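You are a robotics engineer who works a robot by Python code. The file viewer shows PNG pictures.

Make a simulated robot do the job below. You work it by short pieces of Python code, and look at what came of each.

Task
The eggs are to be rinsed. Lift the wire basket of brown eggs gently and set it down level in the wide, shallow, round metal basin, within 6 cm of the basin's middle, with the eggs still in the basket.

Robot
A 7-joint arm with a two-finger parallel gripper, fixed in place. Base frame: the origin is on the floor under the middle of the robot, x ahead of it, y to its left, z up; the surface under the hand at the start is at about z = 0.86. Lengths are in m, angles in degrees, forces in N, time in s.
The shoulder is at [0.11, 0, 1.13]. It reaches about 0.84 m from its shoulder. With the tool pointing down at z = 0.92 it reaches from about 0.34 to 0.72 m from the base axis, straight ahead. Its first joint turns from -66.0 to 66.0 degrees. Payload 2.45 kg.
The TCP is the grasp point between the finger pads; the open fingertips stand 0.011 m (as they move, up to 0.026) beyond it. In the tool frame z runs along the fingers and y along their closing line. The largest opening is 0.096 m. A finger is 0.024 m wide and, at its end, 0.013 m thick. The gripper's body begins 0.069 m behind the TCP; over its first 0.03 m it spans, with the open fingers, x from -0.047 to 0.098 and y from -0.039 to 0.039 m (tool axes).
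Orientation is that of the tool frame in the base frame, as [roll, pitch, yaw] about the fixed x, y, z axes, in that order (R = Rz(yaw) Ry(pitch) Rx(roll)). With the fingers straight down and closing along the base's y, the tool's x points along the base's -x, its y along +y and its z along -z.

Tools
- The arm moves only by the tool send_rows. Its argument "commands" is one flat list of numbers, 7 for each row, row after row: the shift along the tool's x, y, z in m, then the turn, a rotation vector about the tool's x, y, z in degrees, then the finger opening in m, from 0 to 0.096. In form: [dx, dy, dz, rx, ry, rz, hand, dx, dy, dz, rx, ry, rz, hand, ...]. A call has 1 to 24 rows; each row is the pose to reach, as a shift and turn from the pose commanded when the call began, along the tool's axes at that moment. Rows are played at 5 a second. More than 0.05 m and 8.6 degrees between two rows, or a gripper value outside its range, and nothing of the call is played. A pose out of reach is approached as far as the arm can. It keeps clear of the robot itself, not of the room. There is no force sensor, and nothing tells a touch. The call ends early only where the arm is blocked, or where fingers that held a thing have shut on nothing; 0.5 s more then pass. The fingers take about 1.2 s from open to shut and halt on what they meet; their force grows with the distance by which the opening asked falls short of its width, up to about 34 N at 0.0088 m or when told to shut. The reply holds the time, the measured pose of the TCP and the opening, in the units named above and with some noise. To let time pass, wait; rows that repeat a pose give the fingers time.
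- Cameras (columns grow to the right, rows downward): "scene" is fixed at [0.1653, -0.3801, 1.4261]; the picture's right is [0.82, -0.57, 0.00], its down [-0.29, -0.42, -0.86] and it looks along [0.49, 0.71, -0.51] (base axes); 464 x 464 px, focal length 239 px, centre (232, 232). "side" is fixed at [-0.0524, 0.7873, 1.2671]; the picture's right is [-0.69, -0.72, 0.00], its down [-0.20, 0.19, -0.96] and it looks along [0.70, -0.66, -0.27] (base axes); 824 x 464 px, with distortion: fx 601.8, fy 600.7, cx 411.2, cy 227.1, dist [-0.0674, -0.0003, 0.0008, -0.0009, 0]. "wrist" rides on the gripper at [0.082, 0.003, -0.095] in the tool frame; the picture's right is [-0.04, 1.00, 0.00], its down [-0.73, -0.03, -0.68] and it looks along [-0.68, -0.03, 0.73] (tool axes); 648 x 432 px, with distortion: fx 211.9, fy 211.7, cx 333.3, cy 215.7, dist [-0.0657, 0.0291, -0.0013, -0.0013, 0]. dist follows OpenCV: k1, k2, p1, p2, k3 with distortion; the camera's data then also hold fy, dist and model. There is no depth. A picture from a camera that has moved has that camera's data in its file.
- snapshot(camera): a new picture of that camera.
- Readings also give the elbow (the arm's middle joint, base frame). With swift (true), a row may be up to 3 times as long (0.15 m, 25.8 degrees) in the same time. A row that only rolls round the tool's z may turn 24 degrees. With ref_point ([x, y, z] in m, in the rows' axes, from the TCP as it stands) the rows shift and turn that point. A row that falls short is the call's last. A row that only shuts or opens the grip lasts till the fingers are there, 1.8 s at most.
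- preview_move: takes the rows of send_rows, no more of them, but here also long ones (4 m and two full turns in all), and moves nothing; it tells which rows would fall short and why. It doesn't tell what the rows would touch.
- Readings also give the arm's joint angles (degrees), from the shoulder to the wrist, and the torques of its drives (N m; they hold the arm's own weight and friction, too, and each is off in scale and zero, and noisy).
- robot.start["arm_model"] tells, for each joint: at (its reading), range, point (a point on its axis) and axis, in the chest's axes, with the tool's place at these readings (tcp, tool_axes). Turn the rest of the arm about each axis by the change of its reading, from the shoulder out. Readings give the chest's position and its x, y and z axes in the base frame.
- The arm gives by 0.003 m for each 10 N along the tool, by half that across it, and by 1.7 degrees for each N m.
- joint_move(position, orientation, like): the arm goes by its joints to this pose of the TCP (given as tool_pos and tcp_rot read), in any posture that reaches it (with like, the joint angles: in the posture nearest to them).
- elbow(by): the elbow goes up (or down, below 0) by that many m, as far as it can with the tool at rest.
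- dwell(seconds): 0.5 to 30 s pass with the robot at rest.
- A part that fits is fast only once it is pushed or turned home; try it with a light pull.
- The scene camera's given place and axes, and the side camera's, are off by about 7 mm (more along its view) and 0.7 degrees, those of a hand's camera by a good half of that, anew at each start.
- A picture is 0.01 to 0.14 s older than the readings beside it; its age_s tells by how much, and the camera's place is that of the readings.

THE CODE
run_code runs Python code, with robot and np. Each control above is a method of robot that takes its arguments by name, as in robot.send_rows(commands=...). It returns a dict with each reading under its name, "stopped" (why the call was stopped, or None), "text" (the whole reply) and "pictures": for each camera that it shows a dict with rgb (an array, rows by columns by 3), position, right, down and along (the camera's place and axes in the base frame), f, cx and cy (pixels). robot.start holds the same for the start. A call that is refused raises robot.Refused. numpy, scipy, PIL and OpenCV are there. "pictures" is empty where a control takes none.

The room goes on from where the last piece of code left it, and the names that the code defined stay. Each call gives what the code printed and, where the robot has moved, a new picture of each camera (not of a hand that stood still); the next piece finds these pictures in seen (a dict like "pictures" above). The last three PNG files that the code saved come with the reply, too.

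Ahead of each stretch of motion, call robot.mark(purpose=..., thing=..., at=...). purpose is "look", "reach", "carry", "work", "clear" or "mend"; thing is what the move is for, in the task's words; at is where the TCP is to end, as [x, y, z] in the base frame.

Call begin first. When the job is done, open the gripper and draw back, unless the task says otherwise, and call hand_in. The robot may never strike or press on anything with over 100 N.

Request:
begin()

```text
The code runs in /workdir/runs/start0.
clock: 0.0
tool_pos: [0.3445, 0.2403, 1.1717]
tcp_rot: [-180.0, 0.1, 179.8]
grip_width: 0.0957
joint angles: [-43.8, 2.7, 1.7, 104.5, -0.1, 72.7, 45.5]
joint torques: [0.34, -6.61, 0.03, -6.96, 0.19, 0.0, 0.04]
elbow: [0.1408, 0.0329, 1.4531]
chest position: [0.1106, -0.0003, 1.1293]
chest axes: [[1.0, 0.0004, 0.0], [-0.0004, 1.0, 0.0], [0.0, 0.0, 1.0]]
at 0 s; pictures: scene, wrist, side
```

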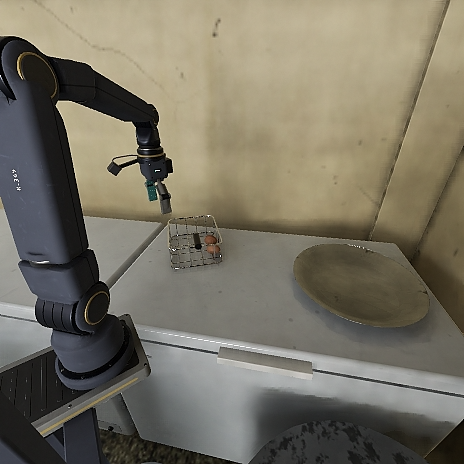

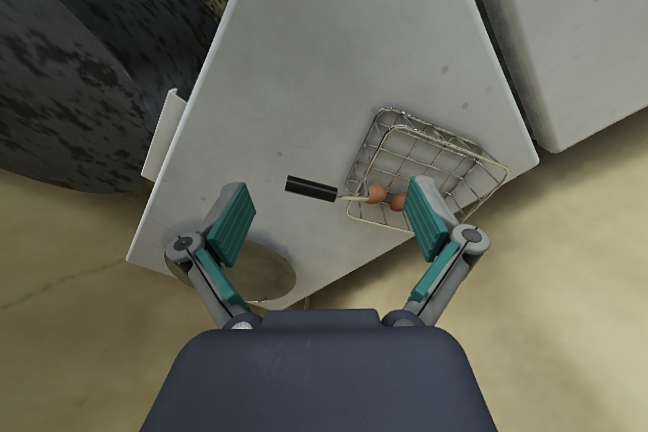

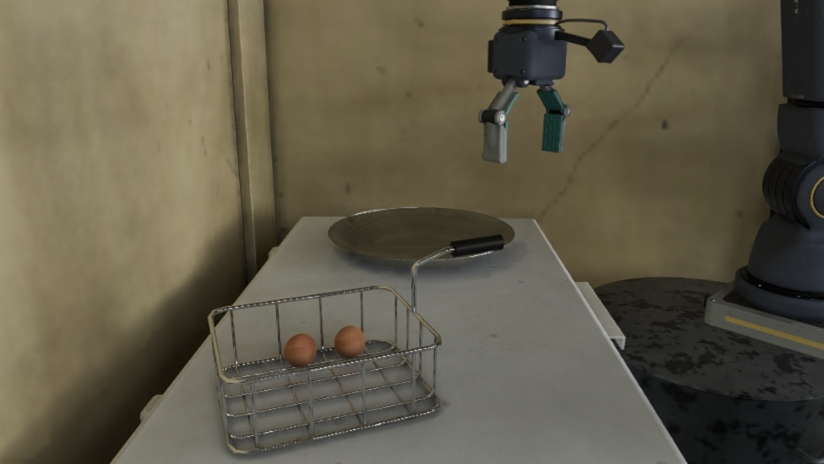

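```python
from PIL import Image
import cv2
P=robot.start['pictures']
for k,v in P.items():
    print(k,{a:(b if a!='rgb' else b.shape) for a,b in v.items()})
print({k:v for k,v in robot.start.items() if k not in('pictures',)})
def crop(p,box,s,name):
    im=Image.fromarray(p['rgb']).crop(box)
    im=im.resize((im.width*s,im.height*s),Image.BICUBIC); im.save(name)
crop(P['side'],(190,190,540,464),4,'a.png')
crop(P['wrist'],(270,90,530,250),5,'b.png')
crop(P['scene'],(150,195,450,345),5,'c.png')
```

```text
scene {'position': array([ 0.1653, -0.3801,  1.4261]), 'right': array([ 0.8226, -0.5686,  0.    ]), 'down': array([-0.2919, -0.4223, -0.8582]), 'along': array([ 0.488 ,  0.7059, -0.5133]), 'f': 239.1, 'cx': 232.0, 'cy': 232.0, 'age_s': 0.076, 'rgb': (464, 464, 3)}
wrist {'position': array([0.2626, 0.2435, 1.2673]), 'right': array([3.960e-02, 9.992e-01, 4.000e-04]), 'down': array([ 0.7341, -0.0294,  0.6784]), 'along': array([ 0.6779, -0.0265, -0.7347]), 'f': 211.9, 'cx': 333.3, 'cy': 215.7, 'fy': 211.7, 'dist': array([-0.0657,  0.0291, -0.0013, -0.0013,  0.    ]), 'model': 'radial', 'age_s': 0.089, 'rgb': (432, 648, 3)}
side {'position': array([-0.0524,  0.7873,  1.2671]), 'right': array([-0.6898, -0.724 ,  0.    ]), 'down': array([-0.1976,  0.1882, -0.9621]), 'along': array([ 0.6965, -0.6636, -0.2729]), 'f': 601.8, 'cx': 411.2, 'cy': 227.1, 'fy': 600.7, 'dist': array([-0.0674, -0.0003,  0.0008, -0.0009,  0.    ]), 'model': 'radial', 'age_s': 0.098, 'rgb': (464, 824, 3)}
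{'stopped': None, 'text': 'clock: 0.0\ntool_pos: [0.3445, 0.2403, 1.1717]\ntcp_rot: [-180.0, 0.1, 179.8]\ngrip_width: 0.0957\njoint angles: [-43.8, 2.7, 1.7, 104.5, -0.1, 72.7, 45.5]\njoint torques: [0.34, -6.61, 0.03, -6.96, 0.19, 0.0, 0.04]\nelbow: [0.1408, 0.0329, 1.4531]\nchest position: [0.1106, -0.0003, 1.1293]\nchest axes: [[1.0, 0.0004, 0.0], [-0.0004, 1.0, 0.0], [0.0, 0.0, 1.0]]', 'clock': 0.0, 'tool_pos': [0.3445, 0.2403, 1.1717], 'tcp_rot': [-180.0, 0.1, 179.8], 'grip_width': 0.0957, 'joint angles': [-43.8, 2.7, 1.7, 104.5, -0.1, 72.7, 45.5], 'joint torques': [0.34, -6.61, 0.03, -6.96, 0.19, 0.0, 0.04], 'elbow': [0.1408, 0.0329, 1.4531], 'chest position': [0.1106, -0.0003, 1.1293], 'chest axes': [[1.0, 0.0004, 0.0], [-0.0004, 1.0, 0.0], [0.0, 0.0, 1.0]], 'arm_model': {'at': [-43.83, 2.74, 1.7, 104.54, -0.09, 72.72, 45.53], 'range': [[-64.0, 64.0], [-84.0, 118.0], [-147.0, 147.0], [2.0, 147.0], [-164.0, 164.0], [-115.0, 115.0], [-172.0, 172.0]], 'point': [[0.0, 0.0, -0.116], [0.0, 0.0, 0.0], [0.0033, 0.0032, 0.0966], [0.0306, 0.0305, 0.3207], [0.1, 0.1013, 0.319], [0.2354, 0.2392, 0.2588], [0.2354, 0.2392, 0.1938]], 'axis': [[0.0, 0.0, -1.0], [-0.6925, 0.7215, 0.0], [0.0345, 0.0331, 0.9989], [-0.7136, 0.7006, 0.0014], [0.6687, 0.6817, -0.297], [-0.7139, 0.7003, 0.0], [0.0, 0.0, -1.0]], 'slides': [False, False, False, False, False, False, False], 'tcp': [0.2354, 0.2392, 0.0422], 'tool_axes': [[-1.0, -0.0004, 0.0], [-0.0004, 1.0, 0.0], [0.0, 0.0, -1.0]]}}
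at 0 s; pictures: a.png, b.png, c.png
```

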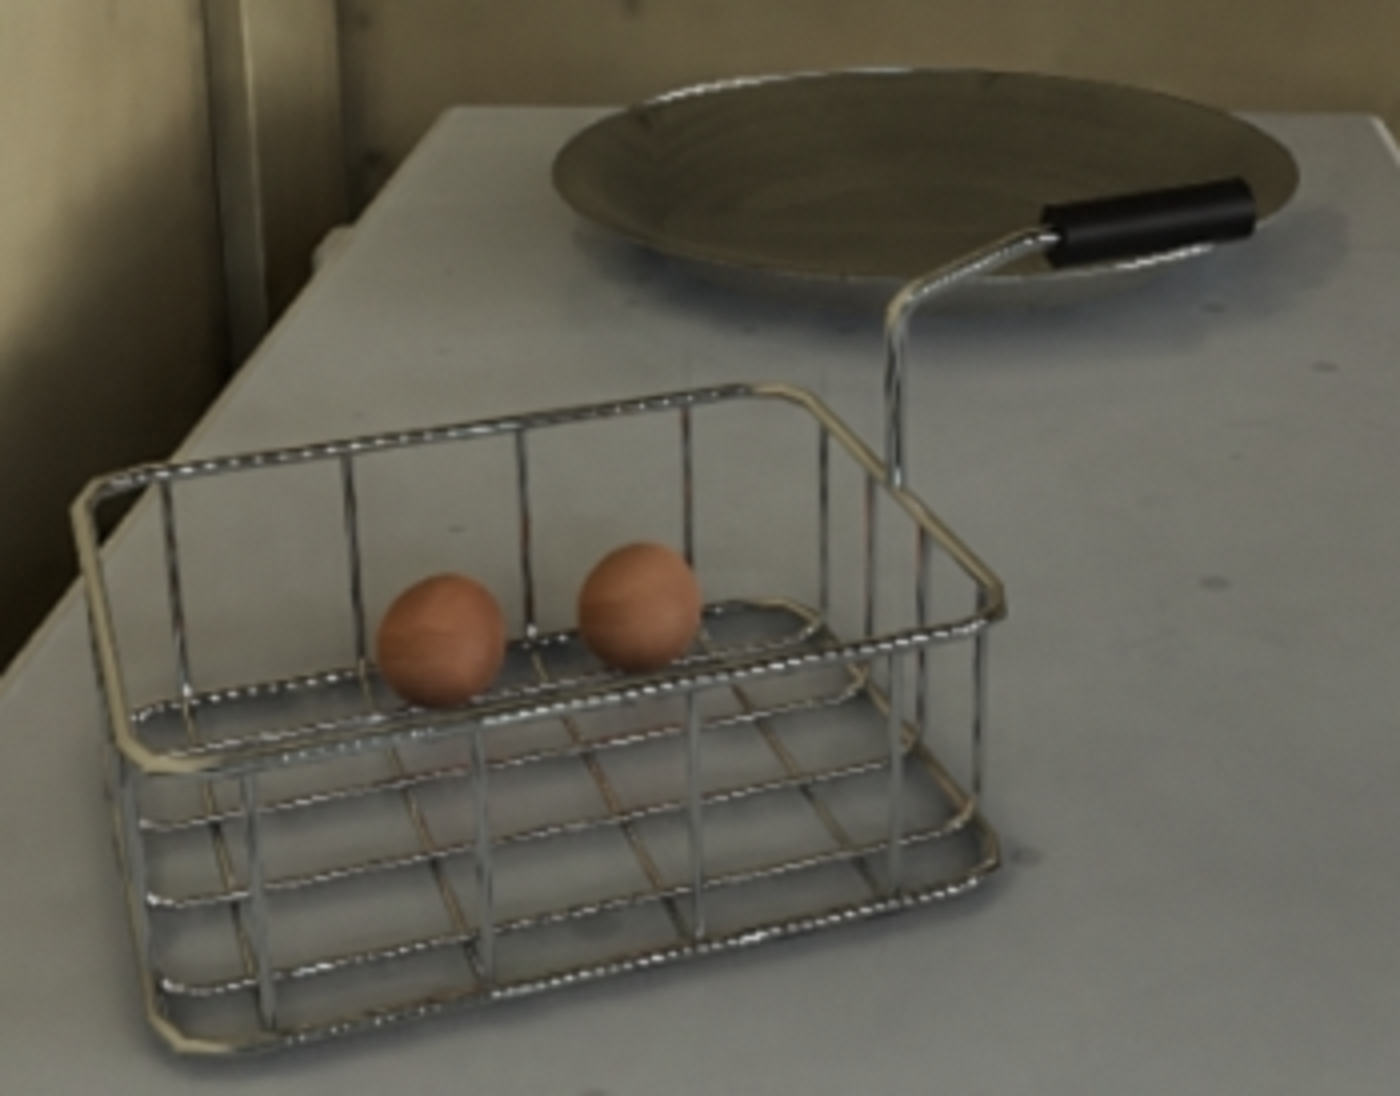

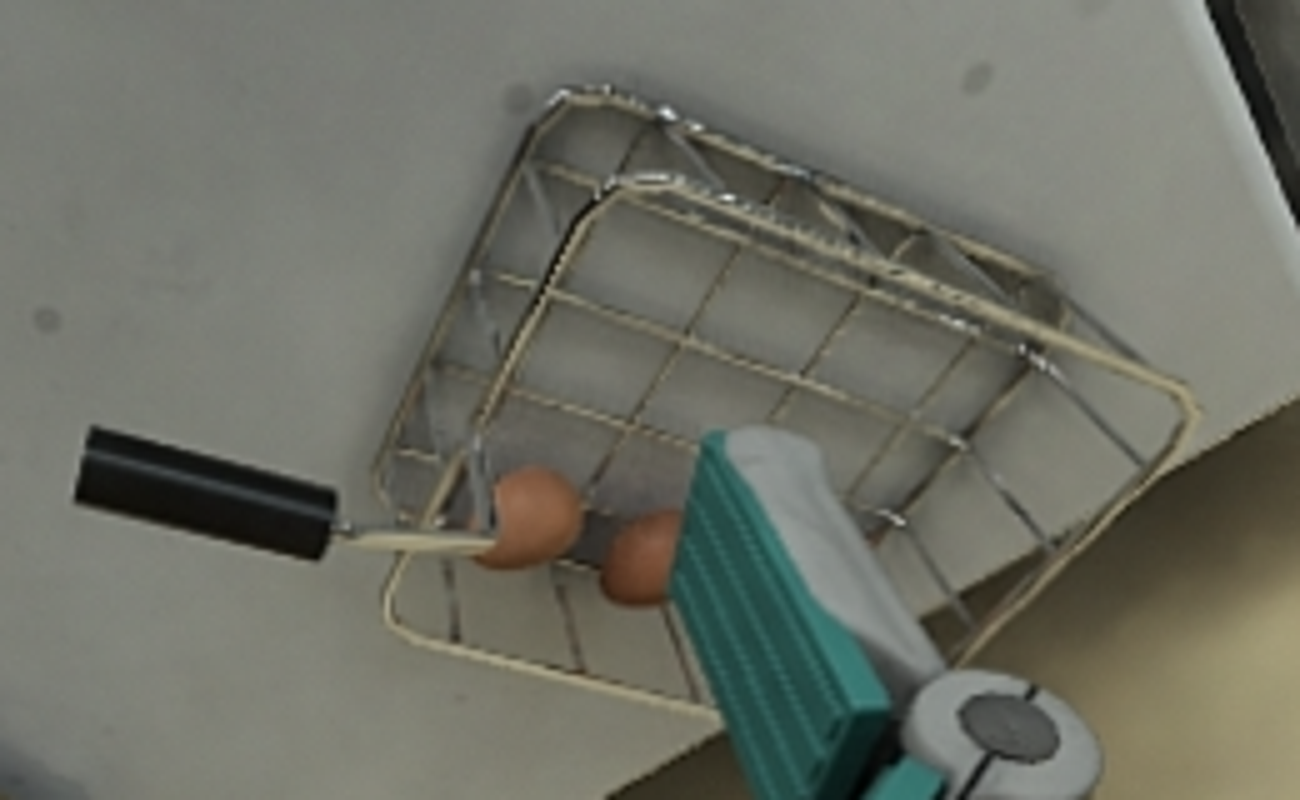

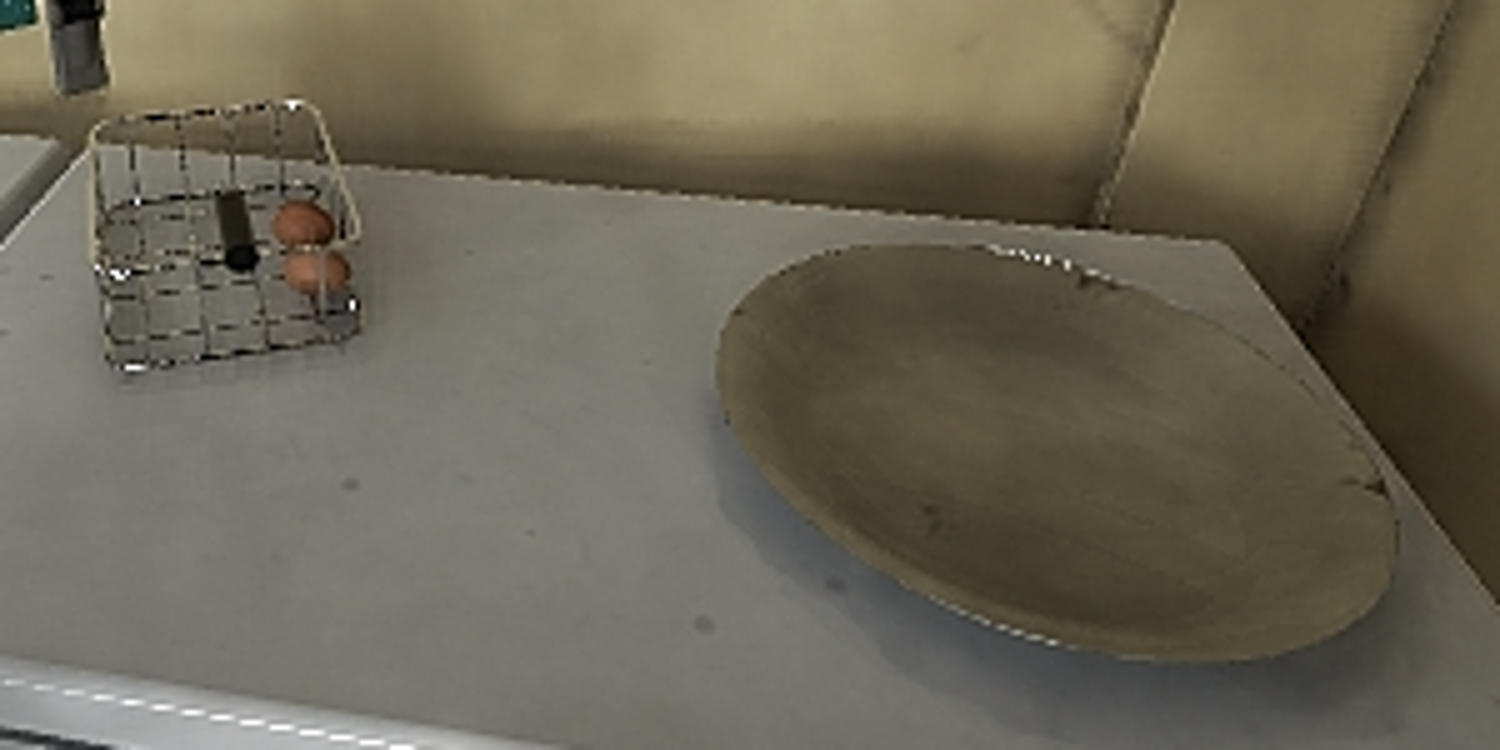

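```python
from scipy.spatial.transform import Rotation as Rot
from scipy.optimize import least_squares
np.set_printoptions(precision=4,suppress=True)
def ray(p,uv):
    K=np.array([[p['f'],0,p['cx']],[0,p.get('fy',p['f']),p['cy']],[0,0,1]])
    d=p.get('dist',np.zeros(5))
    n=cv2.undistortPointsIter(np.array([[uv]],float),K,np.array(d,float),None,None,(3,100,1e-9))[0,0]
    v=n[0]*p['right']+n[1]*p['down']+p['along']
    return np.array(p['position']),v/np.linalg.norm(v)
def proj(p,X):
    X=np.atleast_2d(X)-p['position']
    c=np.stack([X@p['right'],X@p['down'],X@p['along']],1)
    K=np.array([[p['f'],0,p['cx']],[0,p.get('fy',p['f']),p['cy']],[0,0,1]])
    return cv2.projectPoints(c,np.zeros(3),np.zeros(3),K,np.array(p.get('dist',np.zeros(5)),float))[0][:,0]
def tri(obs):
    A=np.zeros((3,3));b=np.zeros(3)
    for p,uv in obs:
        o,v=ray(p,uv);M=np.eye(3)-np.outer(v,v);A+=M;b+=M@o
    X=np.linalg.solve(A,b)
    return X,[proj(p,X)[0]-uv for p,uv in obs]
def onz(p,uv,z):
    o,v=ray(p,uv);return o+v*(z-o[2])/v[2]
S,W,C=P['side'],P['wrist'],P['scene']
s=lambda x,y:(190+x/4,190+y/4)
w=lambda x,y:(270+x/5,90+y/5)
c=lambda x,y:(150+x/5,195+y/5)
print('grip in',tri([(S,s(1050,236)),(W,w(330,525)),(C,c(232,202))]))
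print('grip out',tri([(S,s(1248,207)),(W,w(85,465)),(C,c(241,258))]))
print('bend',tri([(S,s(897,310)),(W,w(492,542))]))
print('root',tri([(S,s(895,485)),(W,w(475,440))]))
print('egg1',tri([(S,s(640,607)),(W,w(528,518)),(C,c(317,270))]))
print('egg2',tri([(S,s(441,640)),(W,w(655,558)),(C,c(303,224))]))
print('top corners')
print(tri([(S,s(998,610)),(W,w(625,183)),(C,c(110,275))]))
print(tri([(S,s(145,762)),(W,w(1192,398)),(C,c(98,128))]))
print(tri([(S,s(785,390)),(W,w(392,622)),(C,c(355,238))]))
print(tri([(S,s(88,495)),(C,c(308,105))]))
print('bottom corners')
print(tri([(S,s(992,870)),(W,w(572,95)),(C,c(118,367))]))
print(tri([(S,s(180,1042)),(W,w(1055,285)),(C,c(105,208))]))
print(tri([(S,s(790,603)),(W,w(380,500)),(C,c(357,335))]))
print('spots')
print(tri([(S,s(1215,582)),(W,w(47,320)),(C,c(350,485))]))
print(tri([(S,s(1027,855)),(W,w(517,98))]))
print(tri([(S,s(1325,367)),(C,c(704,624))]))
print(tri([(S,s(1215,307)),(C,c(835,585))]))
print('corner',tri([(S,s(450,107)),(C,c(1222,241))]))
crop(P['wrist'],(110,200,330,330),6,'b.png')
crop(P['side'],(300,190,560,290),6,'a.png')
```

```text
grip in (array([0.4489, 0.2358, 1.0209]), [array([-0.1852,  4.2348]), array([-2.9686, -0.0797]), array([-0.1925, -1.9079])])
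grip out (array([0.4216, 0.1693, 1.0237]), [array([-1.1207,  3.3595]), array([-3.3644, -1.1634]), array([ 0.0521, -1.8026])])
bend (array([0.465 , 0.2894, 1.0105]), [array([-0.2477, -0.1852]), array([-0.1013, -0.2451])])
root (array([0.4656, 0.2905, 0.951 ]), [array([-0.7362, -0.505 ]), array([-0.2817, -0.6097])])
egg1 (array([0.5584, 0.3229, 0.8762]), [array([0.4024, 5.1296]), array([-2.7807,  0.1349]), array([-0.2242, -2.1414])])
egg2 (array([0.5837, 0.3874, 0.877 ]), [array([1.2129, 5.0761]), array([-2.0427,  0.0944]), array([-0.0411, -1.9758])])
top corners
(array([0.386 , 0.325 , 0.9387]), [array([-0.7202,  6.0978]), array([-5.9809,  1.9542]), array([-1.3041, -2.3351])])
(array([0.4691, 0.5473, 0.9387]), [array([3.9297, 9.6469]), array([-4.5361,  1.9179]), array([-0.5923, -2.6727])])
(array([0.5565, 0.2577, 0.9426]), [array([-0.5183,  3.6691]), array([-2.6704, -1.0885]), array([ 0.0254, -2.1516])])
(array([0.6469, 0.476 , 0.9361]), [array([3.4319, 5.8714]), array([ 0.5399, -1.8925])])
bottom corners
(array([0.3838, 0.3261, 0.8535]), [array([0.5051, 5.394 ]), array([-3.9032,  1.3466]), array([-0.592 , -1.9884])])
(array([0.466 , 0.5449, 0.8543]), [array([5.9513, 9.0319]), array([-1.3495,  2.3431]), array([ 0.0728, -1.8994])])
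(array([0.5563, 0.2557, 0.8559]), [array([0.0619, 4.5443]), array([-2.7161, -1.2671]), array([ 0.3658, -2.6281])])
spots
(array([0.4635, 0.1192, 0.8531]), [array([1.1465, 3.1424]), array([-1.2815,  0.2064]), array([ 0.3382, -1.4943])])
(array([0.3813, 0.3124, 0.8606]), [array([1.0723, 0.5308]), array([0.3727, 0.7362])])
(array([ 0.5701, -0.0958,  0.8566]), [array([1.2504, 1.3164]), array([ 0.5097, -1.0655])])
(array([ 0.6556, -0.1204,  0.8577]), [array([1.4115, 1.6678]), array([ 0.5707, -1.3486])])
corner (array([ 1.2516, -0.064 ,  0.8534]), [array([1.4383, 2.8624]), array([ 0.5728, -1.8603])])
at 0 s; pictures: b.png, a.png
```

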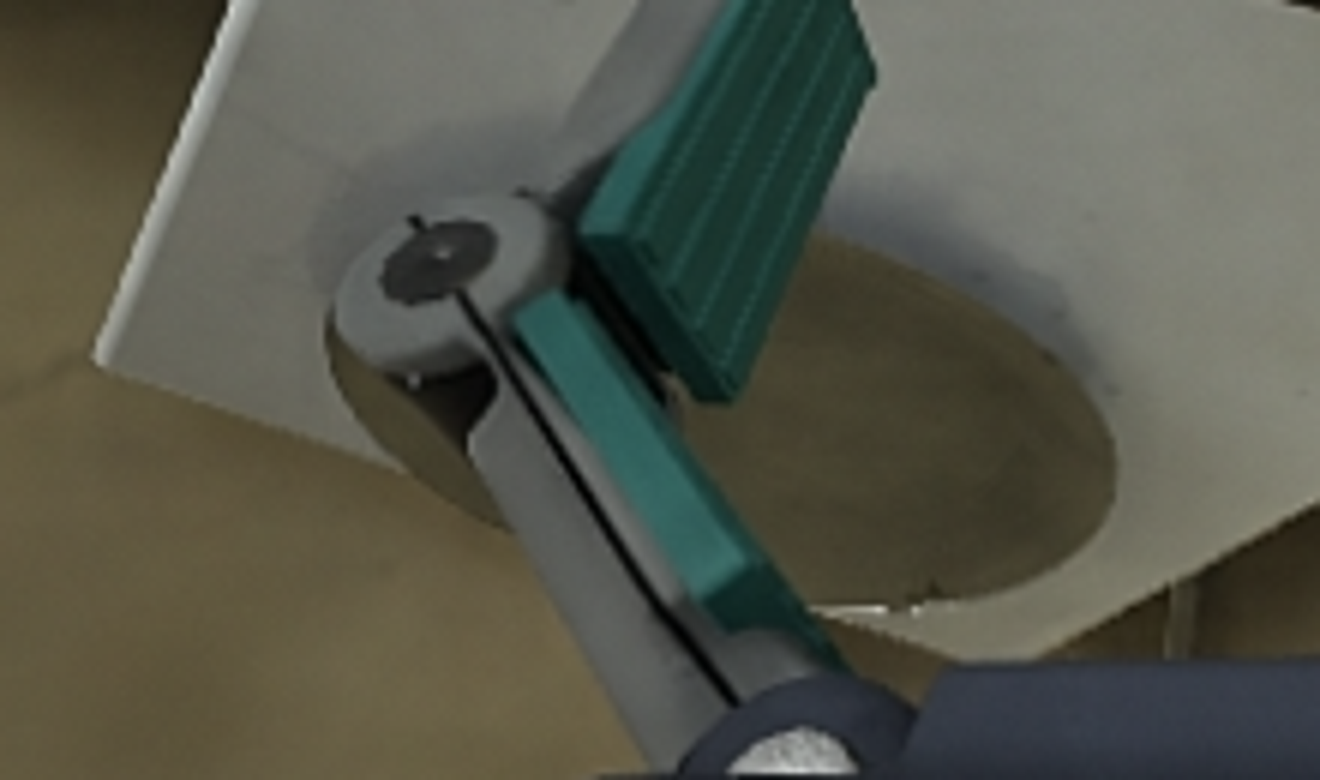

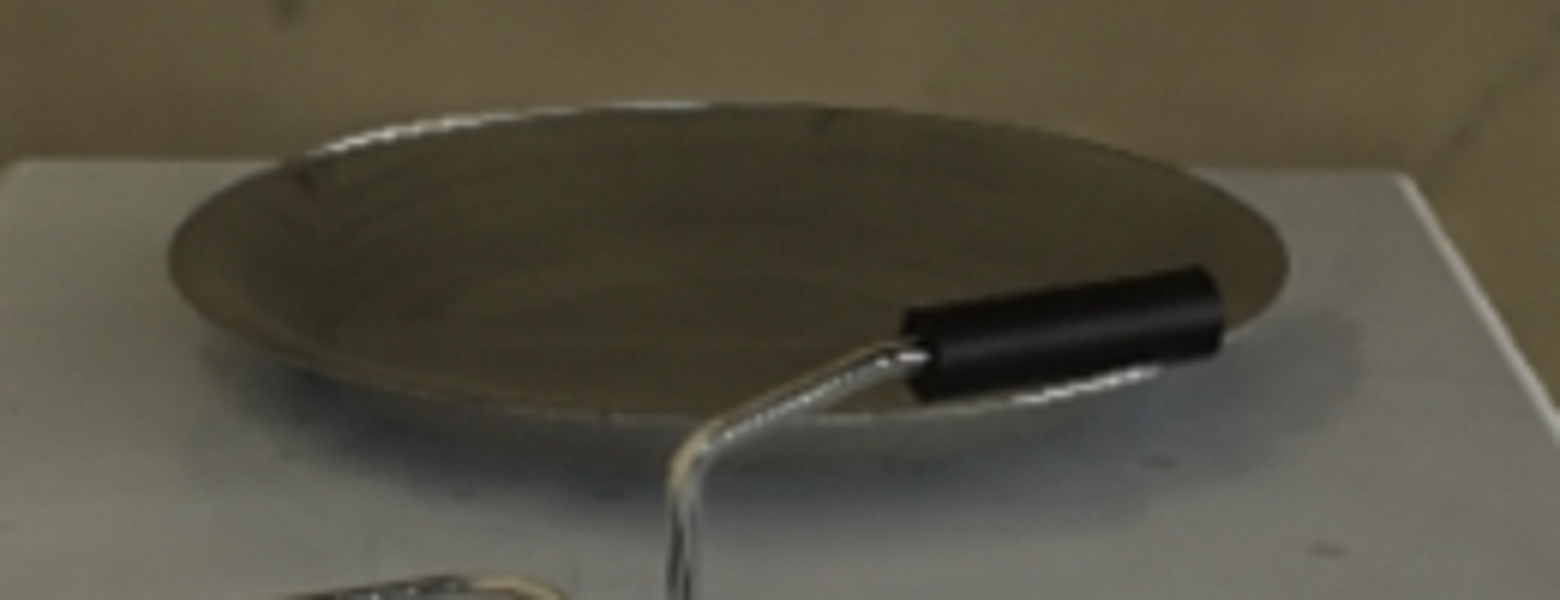

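```python
crop(P['side'],(460,0,640,180),6,'a.png')
crop(P['scene'],(95,130,195,230),10,'b.png')
crop(P['wrist'],(0,0,648,432),2,'c.png')
```

```text
at 0 s; pictures: a.png, b.png, c.png
```

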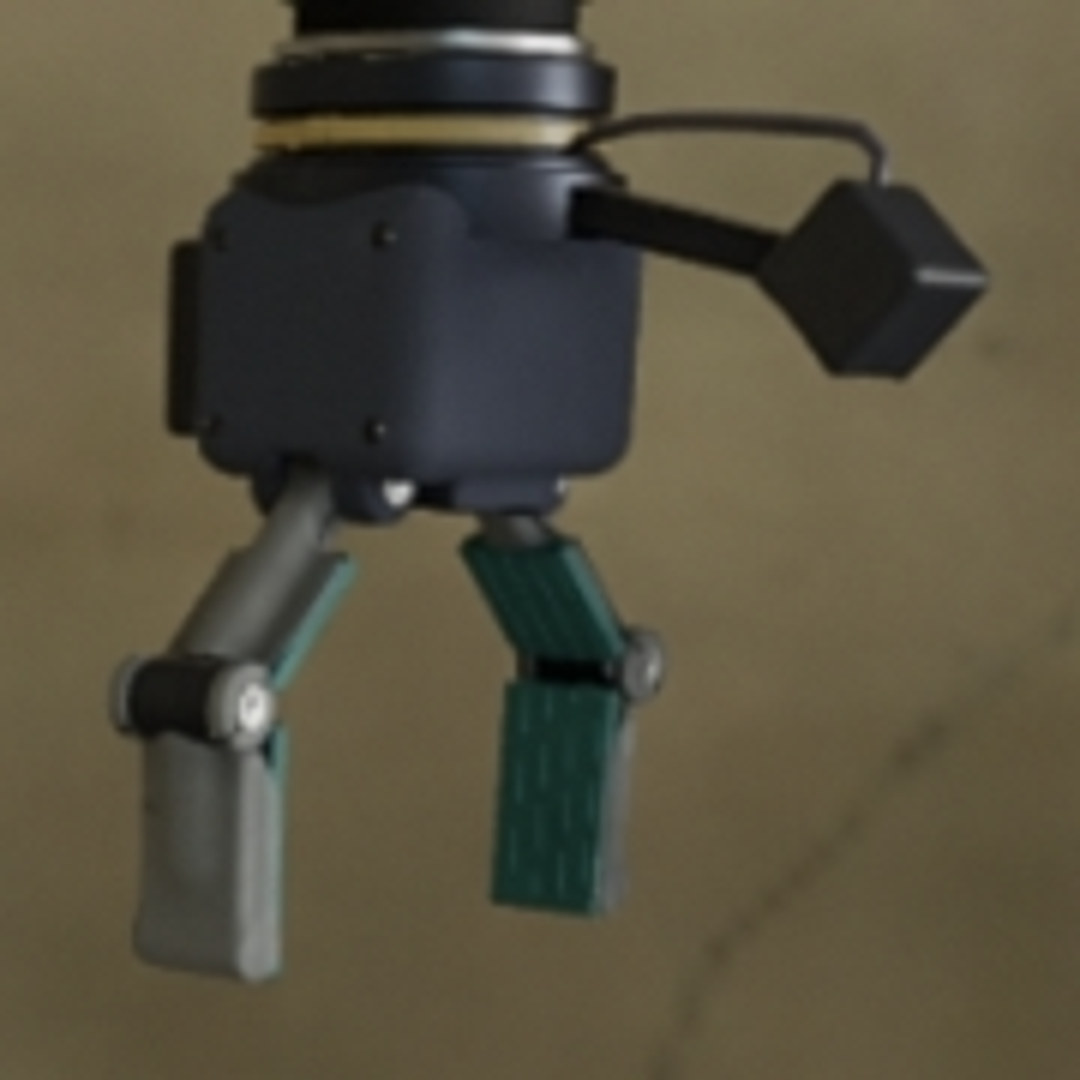

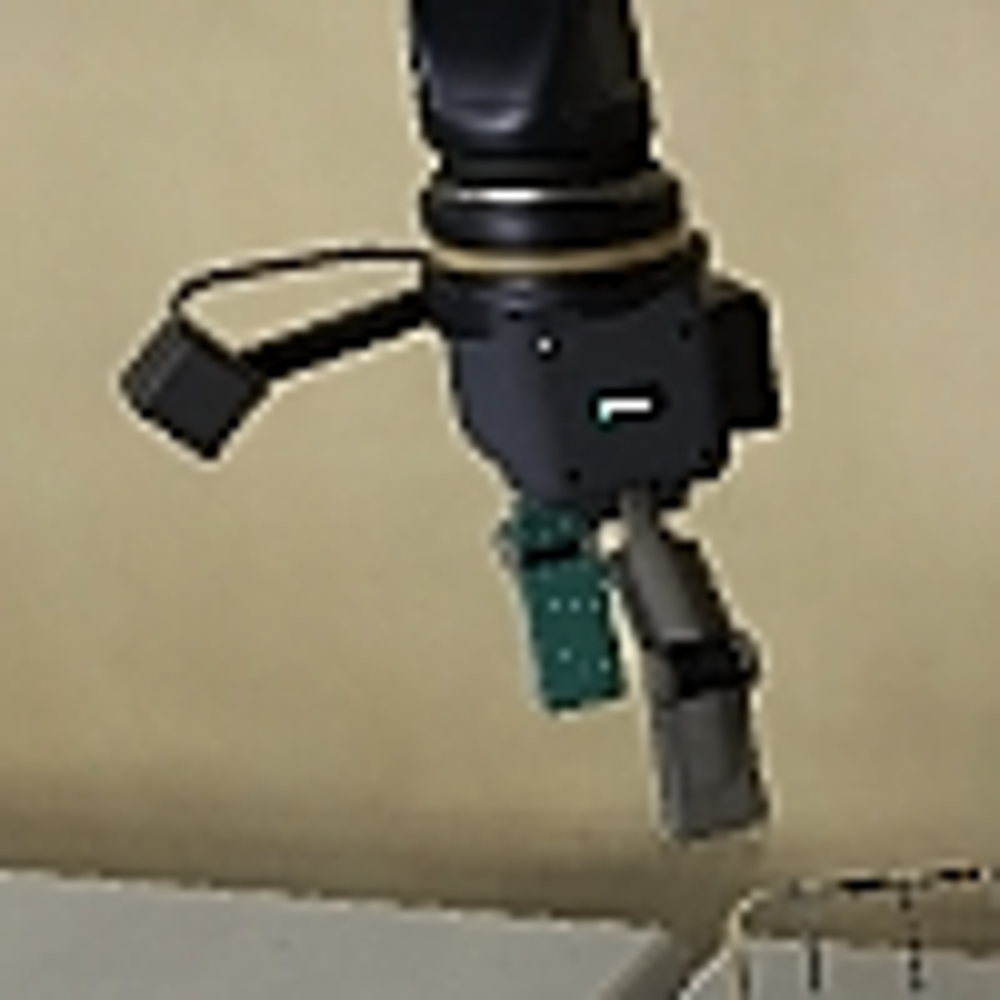

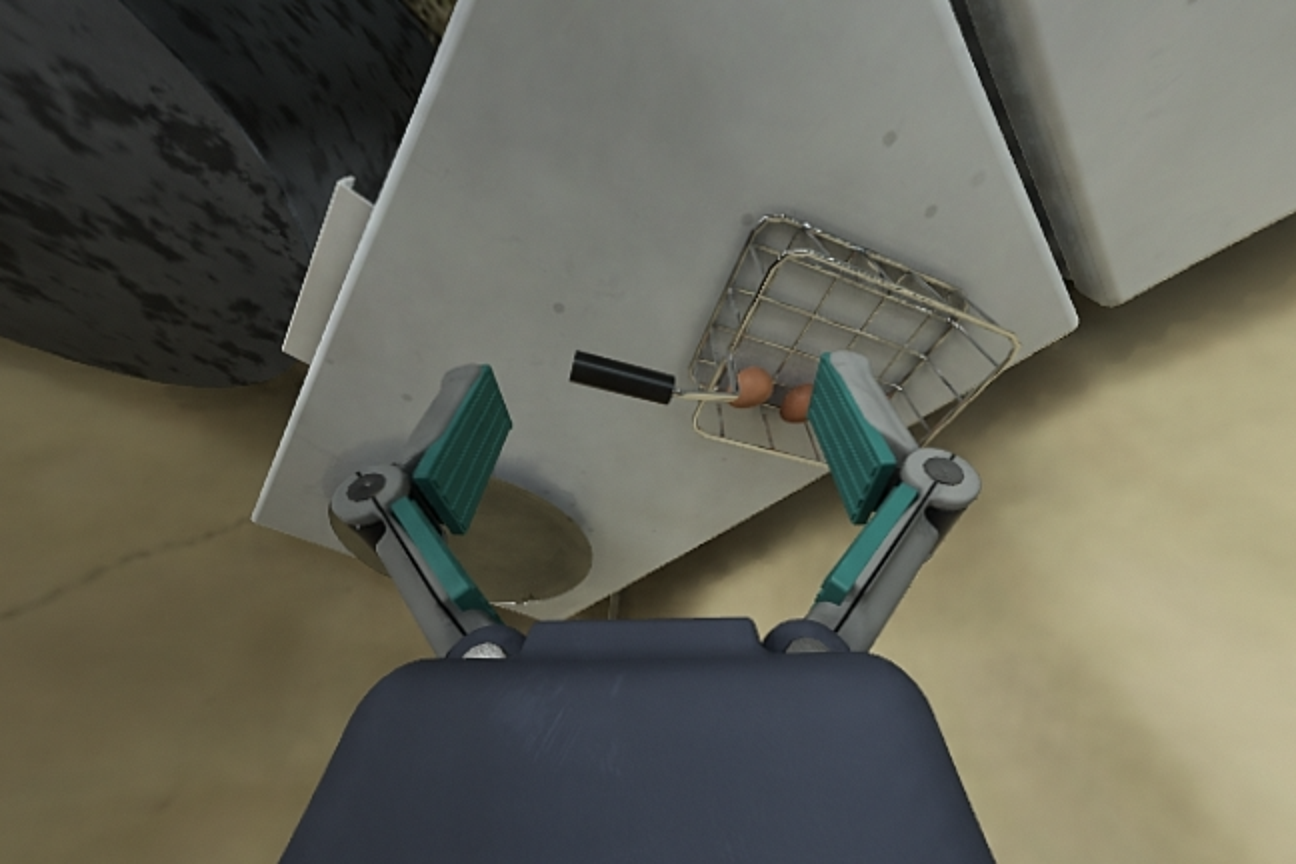

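```python
R0=Rot.from_euler('xyz',robot.start['tcp_rot'],degrees=True).as_matrix();p0=np.array(robot.start['tool_pos'])
T=lambda v:p0+R0@np.array(v)
s2=lambda x,y:(460+x/6,y/6); c2=lambda x,y:(95+x/10,130+y/10); w2=lambda x,y:(x/2,y/2)
s3=lambda x,y:(300+x/6,190+y/6); w3=lambda x,y:(110+x/6,200+y/6)
known=[('S',T([.012,-.048,.011]),s2(592,914)),('S',T([-.012,-.048,.011]),s2(492,903)),('S',T([.012,.048,.011]),s2(282,972)),
('C',T([.012,.048,.011]),c2(552,714)),('C',T([-.012,.048,.011]),c2(627,698)),
('W',T([.012,-.048,.011]),w2(490,365)),('W',T([-.012,-.048,.011]),w2(513,425)),('W',T([.012,.048,.011]),w2(821,354)),('W',T([-.012,.048,.011]),w2(808,414))]
cams={'S':S,'W':W,'C':C}
for k,X,uv in known: print(k,proj(cams[k],X)[0]-uv)
pts={
'gin':dict(S=s3(918,354),W=w(328,524)),
'gout':dict(S=s3(1208,310),W=w(87,465),C=c(241,258)),
'bend':dict(S=s(897,310),W=w(492,542)),
'root':dict(S=s(895,485),W=w(475,440)),
'egg1':dict(S=s(640,607),W=w(528,518),C=c(317,270)),
'egg2':dict(S=s(441,640),W=w(655,558),C=c(303,224)),
't1':dict(S=s(995,612),W=w(620,183),C=c(108,274)),
't2':dict(S=s(145,762),W=w(1192,398),C=c(98,128)),
't3':dict(S=s(785,390),W=w(392,622),C=c(355,238)),
't4':dict(S=s(88,495),C=c(308,105)),
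'b1':dict(S=s(992,870),W=w(572,95),C=c(118,367)),
'b2':dict(S=s(180,1042),W=w(1055,285),C=c(105,208)),
'b3':dict(S=s(790,603),W=w(380,500),C=c(357,335)),
'sp1':dict(S=s(1215,582),W=w(47,320),C=c(350,485)),
'sp2':dict(S=s(1027,855),W=w(517,98)),
'sp3':dict(S=s(1325,367),C=c(704,624)),
'sp4':dict(S=s(1215,307),C=c(835,585)),
'cor':dict(S=s(450,107),C=c(1222,241)),
'cor2':dict(S=s3(1405,175),W=w3(98,362)),
'mk':dict(S=s3(305,182),W=w3(932,592),C=c(1090,282)),
'mk2':dict(S=s3(825,120),C=c(1375,487)),
}
rim={'S':[s3(*a) for a in [(167,260),(215,198),(310,150),(500,112),(720,100),(950,118),(1150,162),(1260,215),(1290,265),(1265,315),(1050,400),(820,418),(600,416),(400,388),(250,338),(190,300)]],
'C':[c(*a) for a in [(716,370),(735,310),(800,262),(900,243),(1000,248),(1150,290),(1280,368),(1370,460),(1398,545),(1370,615),(1280,653),(1180,660),(1050,642),(900,582),(790,502),(730,425)]],
'W':[w3(*a) for a in [(830,230),(950,280),(1060,360),(1116,460),(1090,545),(1000,595),(850,610),(325,335),(350,410),(420,485),(490,525)]]}
names=list(pts)
def adj(p,x):
    q=dict(p);Rr=Rot.from_rotvec(x[3:]).as_matrix();q['position']=p['position']+x[:3]
    for a in('right','down','along'):q[a]=Rr@p[a]
    return q
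def unpack(x):
    return {k:adj(cams[k],x[6*i:6*i+6]) for i,k in enumerate('SWC')},x[18:22],x[22],dict(zip(names,x[23:].reshape(-1,3)))
def res(x):
    cs,b,zt,X=unpack(x);r=[]
    for i,k in enumerate('SWC'):
        f=.55 if k=='W' else 1
        r+=list(x[6*i:6*i+3]/(.006*f))+list(x[6*i+3:6*i+6]/(np.radians(.55)*f))
    for k,Xk,uv in known:r+=list((proj(cs[k],Xk)[0]-uv)/(1.5 if k=='W' else .8))
    for n in names:
        for k,uv in pts[n].items():r+=list((proj(cs[k],X[n])[0]-uv)/(1.5 if n[0] in'tb' else .7))
        if n[:2]=='sp':r.append((X[n][2]-zt)/.001)
    r.append((zt-.86)/.004)
    for k in rim:
        for uv in rim[k]:
            q=onz(cs[k],uv,b[2]);d=q[:2]-b[:2];a=np.arctan2(d[1],d[0])
            e=proj(cs[k],[[b[0]+b[3]*np.cos(t),b[1]+b[3]*np.sin(t),b[2]] for t in(a,a+.01)])
            tn=e[1]-e[0];tn/=np.linalg.norm(tn);dd=uv-e[0];r.append((tn[0]*dd[1]-tn[1]*dd[0])/.7)
    return np.array(r)
x0=np.r_[np.zeros(18),[.83,-.12,.92,.22],.86,np.concatenate([tri([(cams[k],uv) for k,uv in pts[n].items()])[0] for n in names])]
sol=least_squares(res,x0,x_scale=.01)
cs,b,zt,X=unpack(sol.x)
print(sol.cost,len(sol.fun));print(sol.x[:18].reshape(3,6));print('basin',b,'zt',zt)
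for n in names:print(n,X[n],[np.round(proj(cs[k],X[n])[0]-uv,1) for k,uv in pts[n].items()])
```

```text
S [-4.4693  0.8782]
S [-5.0022  0.3432]
S [-4.5031  0.6638]
C [-2.2181 -5.2276]
C [-1.5788 -5.4218]
W [8.2039 0.7279]
W [6.8655 0.2696]
W [2.6501 1.3757]
W [1.4661 1.8869]
24.820858669871598 190
[[ 0.0016  0.0009  0.0013 -0.0016  0.0081  0.0062]
 [ 0.0023  0.0019 -0.0027  0.0067 -0.0038  0.0005]
 [-0.0017  0.0043  0.0051  0.0125 -0.0034  0.0005]]
basin [ 0.8556 -0.0995  0.8961  0.2035] zt 0.8602905375725621
gin [0.4467 0.2435 1.0267] [array([0.3, 0.2]), array([0.2, 0.3])]
gout [0.4203 0.1798 1.0299] [array([-0.7, -0.2]), array([-0.4, -0.5]), array([-0.2, -0.1])]
bend [0.4681 0.2929 1.0084] [array([-0.4, -0.3]), array([-0.3, -0.5])]
root [0.4681 0.294  0.9489] [array([-0.8, -0.6]), array([-0.6, -1.3])]
egg1 [0.5551 0.3312 0.8844] [array([-0.1,  0. ]), array([-0.3,  0.1]), array([-0.4, -0.1])]
egg2 [0.5817 0.3948 0.8838] [array([ 0.1, -0. ]), array([0.3, 0.1]), array([0.2, 0.4])]
t1 [0.3834 0.3332 0.9477] [array([-0. ,  0.2]), array([-0.3,  0.4]), array([-1. , -0.3])]
t2 [0.4682 0.5538 0.9477] [array([1. , 1.2]), array([0.9, 2.4]), array([-0.1, -0.5])]
t3 [0.5539 0.266  0.9488] [array([-0.5, -0.5]), array([-0.4, -0.8]), array([-0.1,  0.1])]
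t4 [0.643  0.4867 0.9442] [array([-0., -0.]), array([-0. ,  0.1])]
b1 [0.3817 0.3342 0.8634] [array([-0.4, -0. ]), array([-0.6, -0.2]), array([-0.6, -0.3])]
b2 [0.4677 0.5516 0.8623] [array([1.5, 1.2]), array([2. , 3.1]), array([1.1, 0.2])]
b3 [0.5535 0.2646 0.8643] [array([-0.6, -0.2]), array([-0.8, -1.2]), array([ 0.2, -0.8])]
sp1 [0.4624 0.13   0.8603] [array([0.2, 0. ]), array([0.2, 0. ]), array([ 0.2, -0.1])]
sp2 [0.3835 0.3163 0.8601] [array([ 0. , -0.1]), array([ 0.1, -0. ])]
sp3 [ 0.5706 -0.0828  0.8603] [array([-0., -0.]), array([-0.,  0.])]
sp4 [ 0.657  -0.1077  0.8605] [array([0. , 0.2]), array([ 0.1, -0.1])]
cor [ 1.2554 -0.0516  0.8542] [array([-0. , -0.1]), array([-0. ,  0.1])]
cor2 [ 0.8132 -0.4633  0.8623] [array([0.2, 0.1]), array([0.2, 0.2])]
mk [ 1.0365 -0.0435  0.8915] [array([-0.1, -0.3]), array([ 0.2, -0.1]), array([-0. ,  0.4])]
mk2 [ 0.9679 -0.2643  0.8913] [array([-0.1, -0.1]), array([-0. ,  0.1])]
at 0 s; pictures: none, as the robot has not moved
```

```python
def ontoolx(p,uv,xx):
    o,v=ray(p,uv);o=R0.T@(o-p0);v=R0.T@v
    return o+v*(xx-o[0])/v[0]
for n,uv,xx in [('pad prox near',w3(632,235),.012),('pad prox far',w3(735,402),-.012),('prox pad dist',w3(560,292),.011),('prox pad prox',w3(765,562),.011),('knuckle',w3(440,260),.015),('pivot',w2(485,655),.016),('knuckle+',w2(943,470),.015),('pivot+',w2(810,650),.016)]:
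    print(n,ontoolx(cs['W'],uv,xx))
for n,uv,xx in [('pad prox far',s2(505,683),-.012),('prox pad prox far',s2(461,547),-.011),('prox pad dist far',s2(517,650),-.011),('knuckle',s2(645,665),.015),('knuckle+',s2(254,706),.015),('pivot+',s2(398,490),.016)]:
    print(n,ontoolx(cs['S'],uv,xx))
crop(P['side'],(435,225,515,270),16,'a.png')
crop(P['wrist'],(275,165,375,215),14,'b.png')
def toolR(az,pitch=0):
    a=np.radians(az);e=np.radians(pitch)
    z=np.array([np.cos(a)*np.cos(e),np.sin(a)*np.cos(e),np.sin(e)]);x=np.array([-np.sin(a),np.cos(a),0]);y=np.cross(z,x)
    return np.stack([x,y,z],1)
def rows(pc,Rc,poses):
    out=[]
    for p,R,g in poses:
        out+=list(Rc.T@(p-pc))+list(Rot.from_matrix(Rc.T@R).as_rotvec(degrees=True))+[g]
    return [float(v) for v in out]
Rg=toolR(68.5);print(Rg)
G=(X['gin']+X['gout'])/2
u=Rg[:,2]
for azf in (20,30,40):
    Rf=toolR(azf);F=np.r_[b[:2],1.035]-.213*Rf[:,2]
    r=robot.preview_move(commands=rows(p0,R0,[(G-.08*u,Rg,.07),(G,Rg,.07),(G+[0,0,.08],Rg,.07),(F+[0,0,.08],Rf,.07),(F,Rf,.07),(F-.1*Rf[:,2],Rf,.07)]))
    print(azf,r['text'])
```

```text
pad prox near [ 0.012  -0.0486 -0.033 ]
pad prox far [-0.012  -0.0504 -0.0313]
prox pad dist [ 0.011  -0.0526 -0.0374]
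prox pad prox [ 0.011  -0.0309 -0.0579]
knuckle [ 0.015  -0.0592 -0.0376]
pivot [ 0.016  -0.0235 -0.071 ]
knuckle+ [ 0.015   0.0589 -0.0376]
pivot+ [ 0.016   0.0231 -0.0712]
pad prox far [-0.012  -0.0481 -0.0316]
prox pad prox far [-0.011  -0.0296 -0.0582]
prox pad dist far [-0.011  -0.05   -0.0379]
knuckle [ 0.015  -0.0546 -0.0368]
knuckle+ [ 0.015   0.0636 -0.0362]
pivot+ [ 0.016  0.028 -0.071]
[[-0.9304  0.      0.3665]
 [ 0.3665 -0.      0.9304]
 [ 0.      1.      0.    ]]
20 would fall short: row 1 (row 1: joint 4 at its end (1 is at the shoulder); short by 0.067 m and 33.0 degrees; another posture of the arm reaches the last pose)
30 would fall short: row 1 (row 1: joint 4 at its end (1 is at the shoulder); short by 0.067 m and 33.0 degrees; another posture of the arm reaches the last pose)
40 would fall short: row 1 (row 1: joint 4 at its end (1 is at the shoulder); short by 0.067 m and 33.0 degrees; another posture of the arm reaches the last pose)
at 0 s; pictures: scene, wrist, side, a.png, b.png
```

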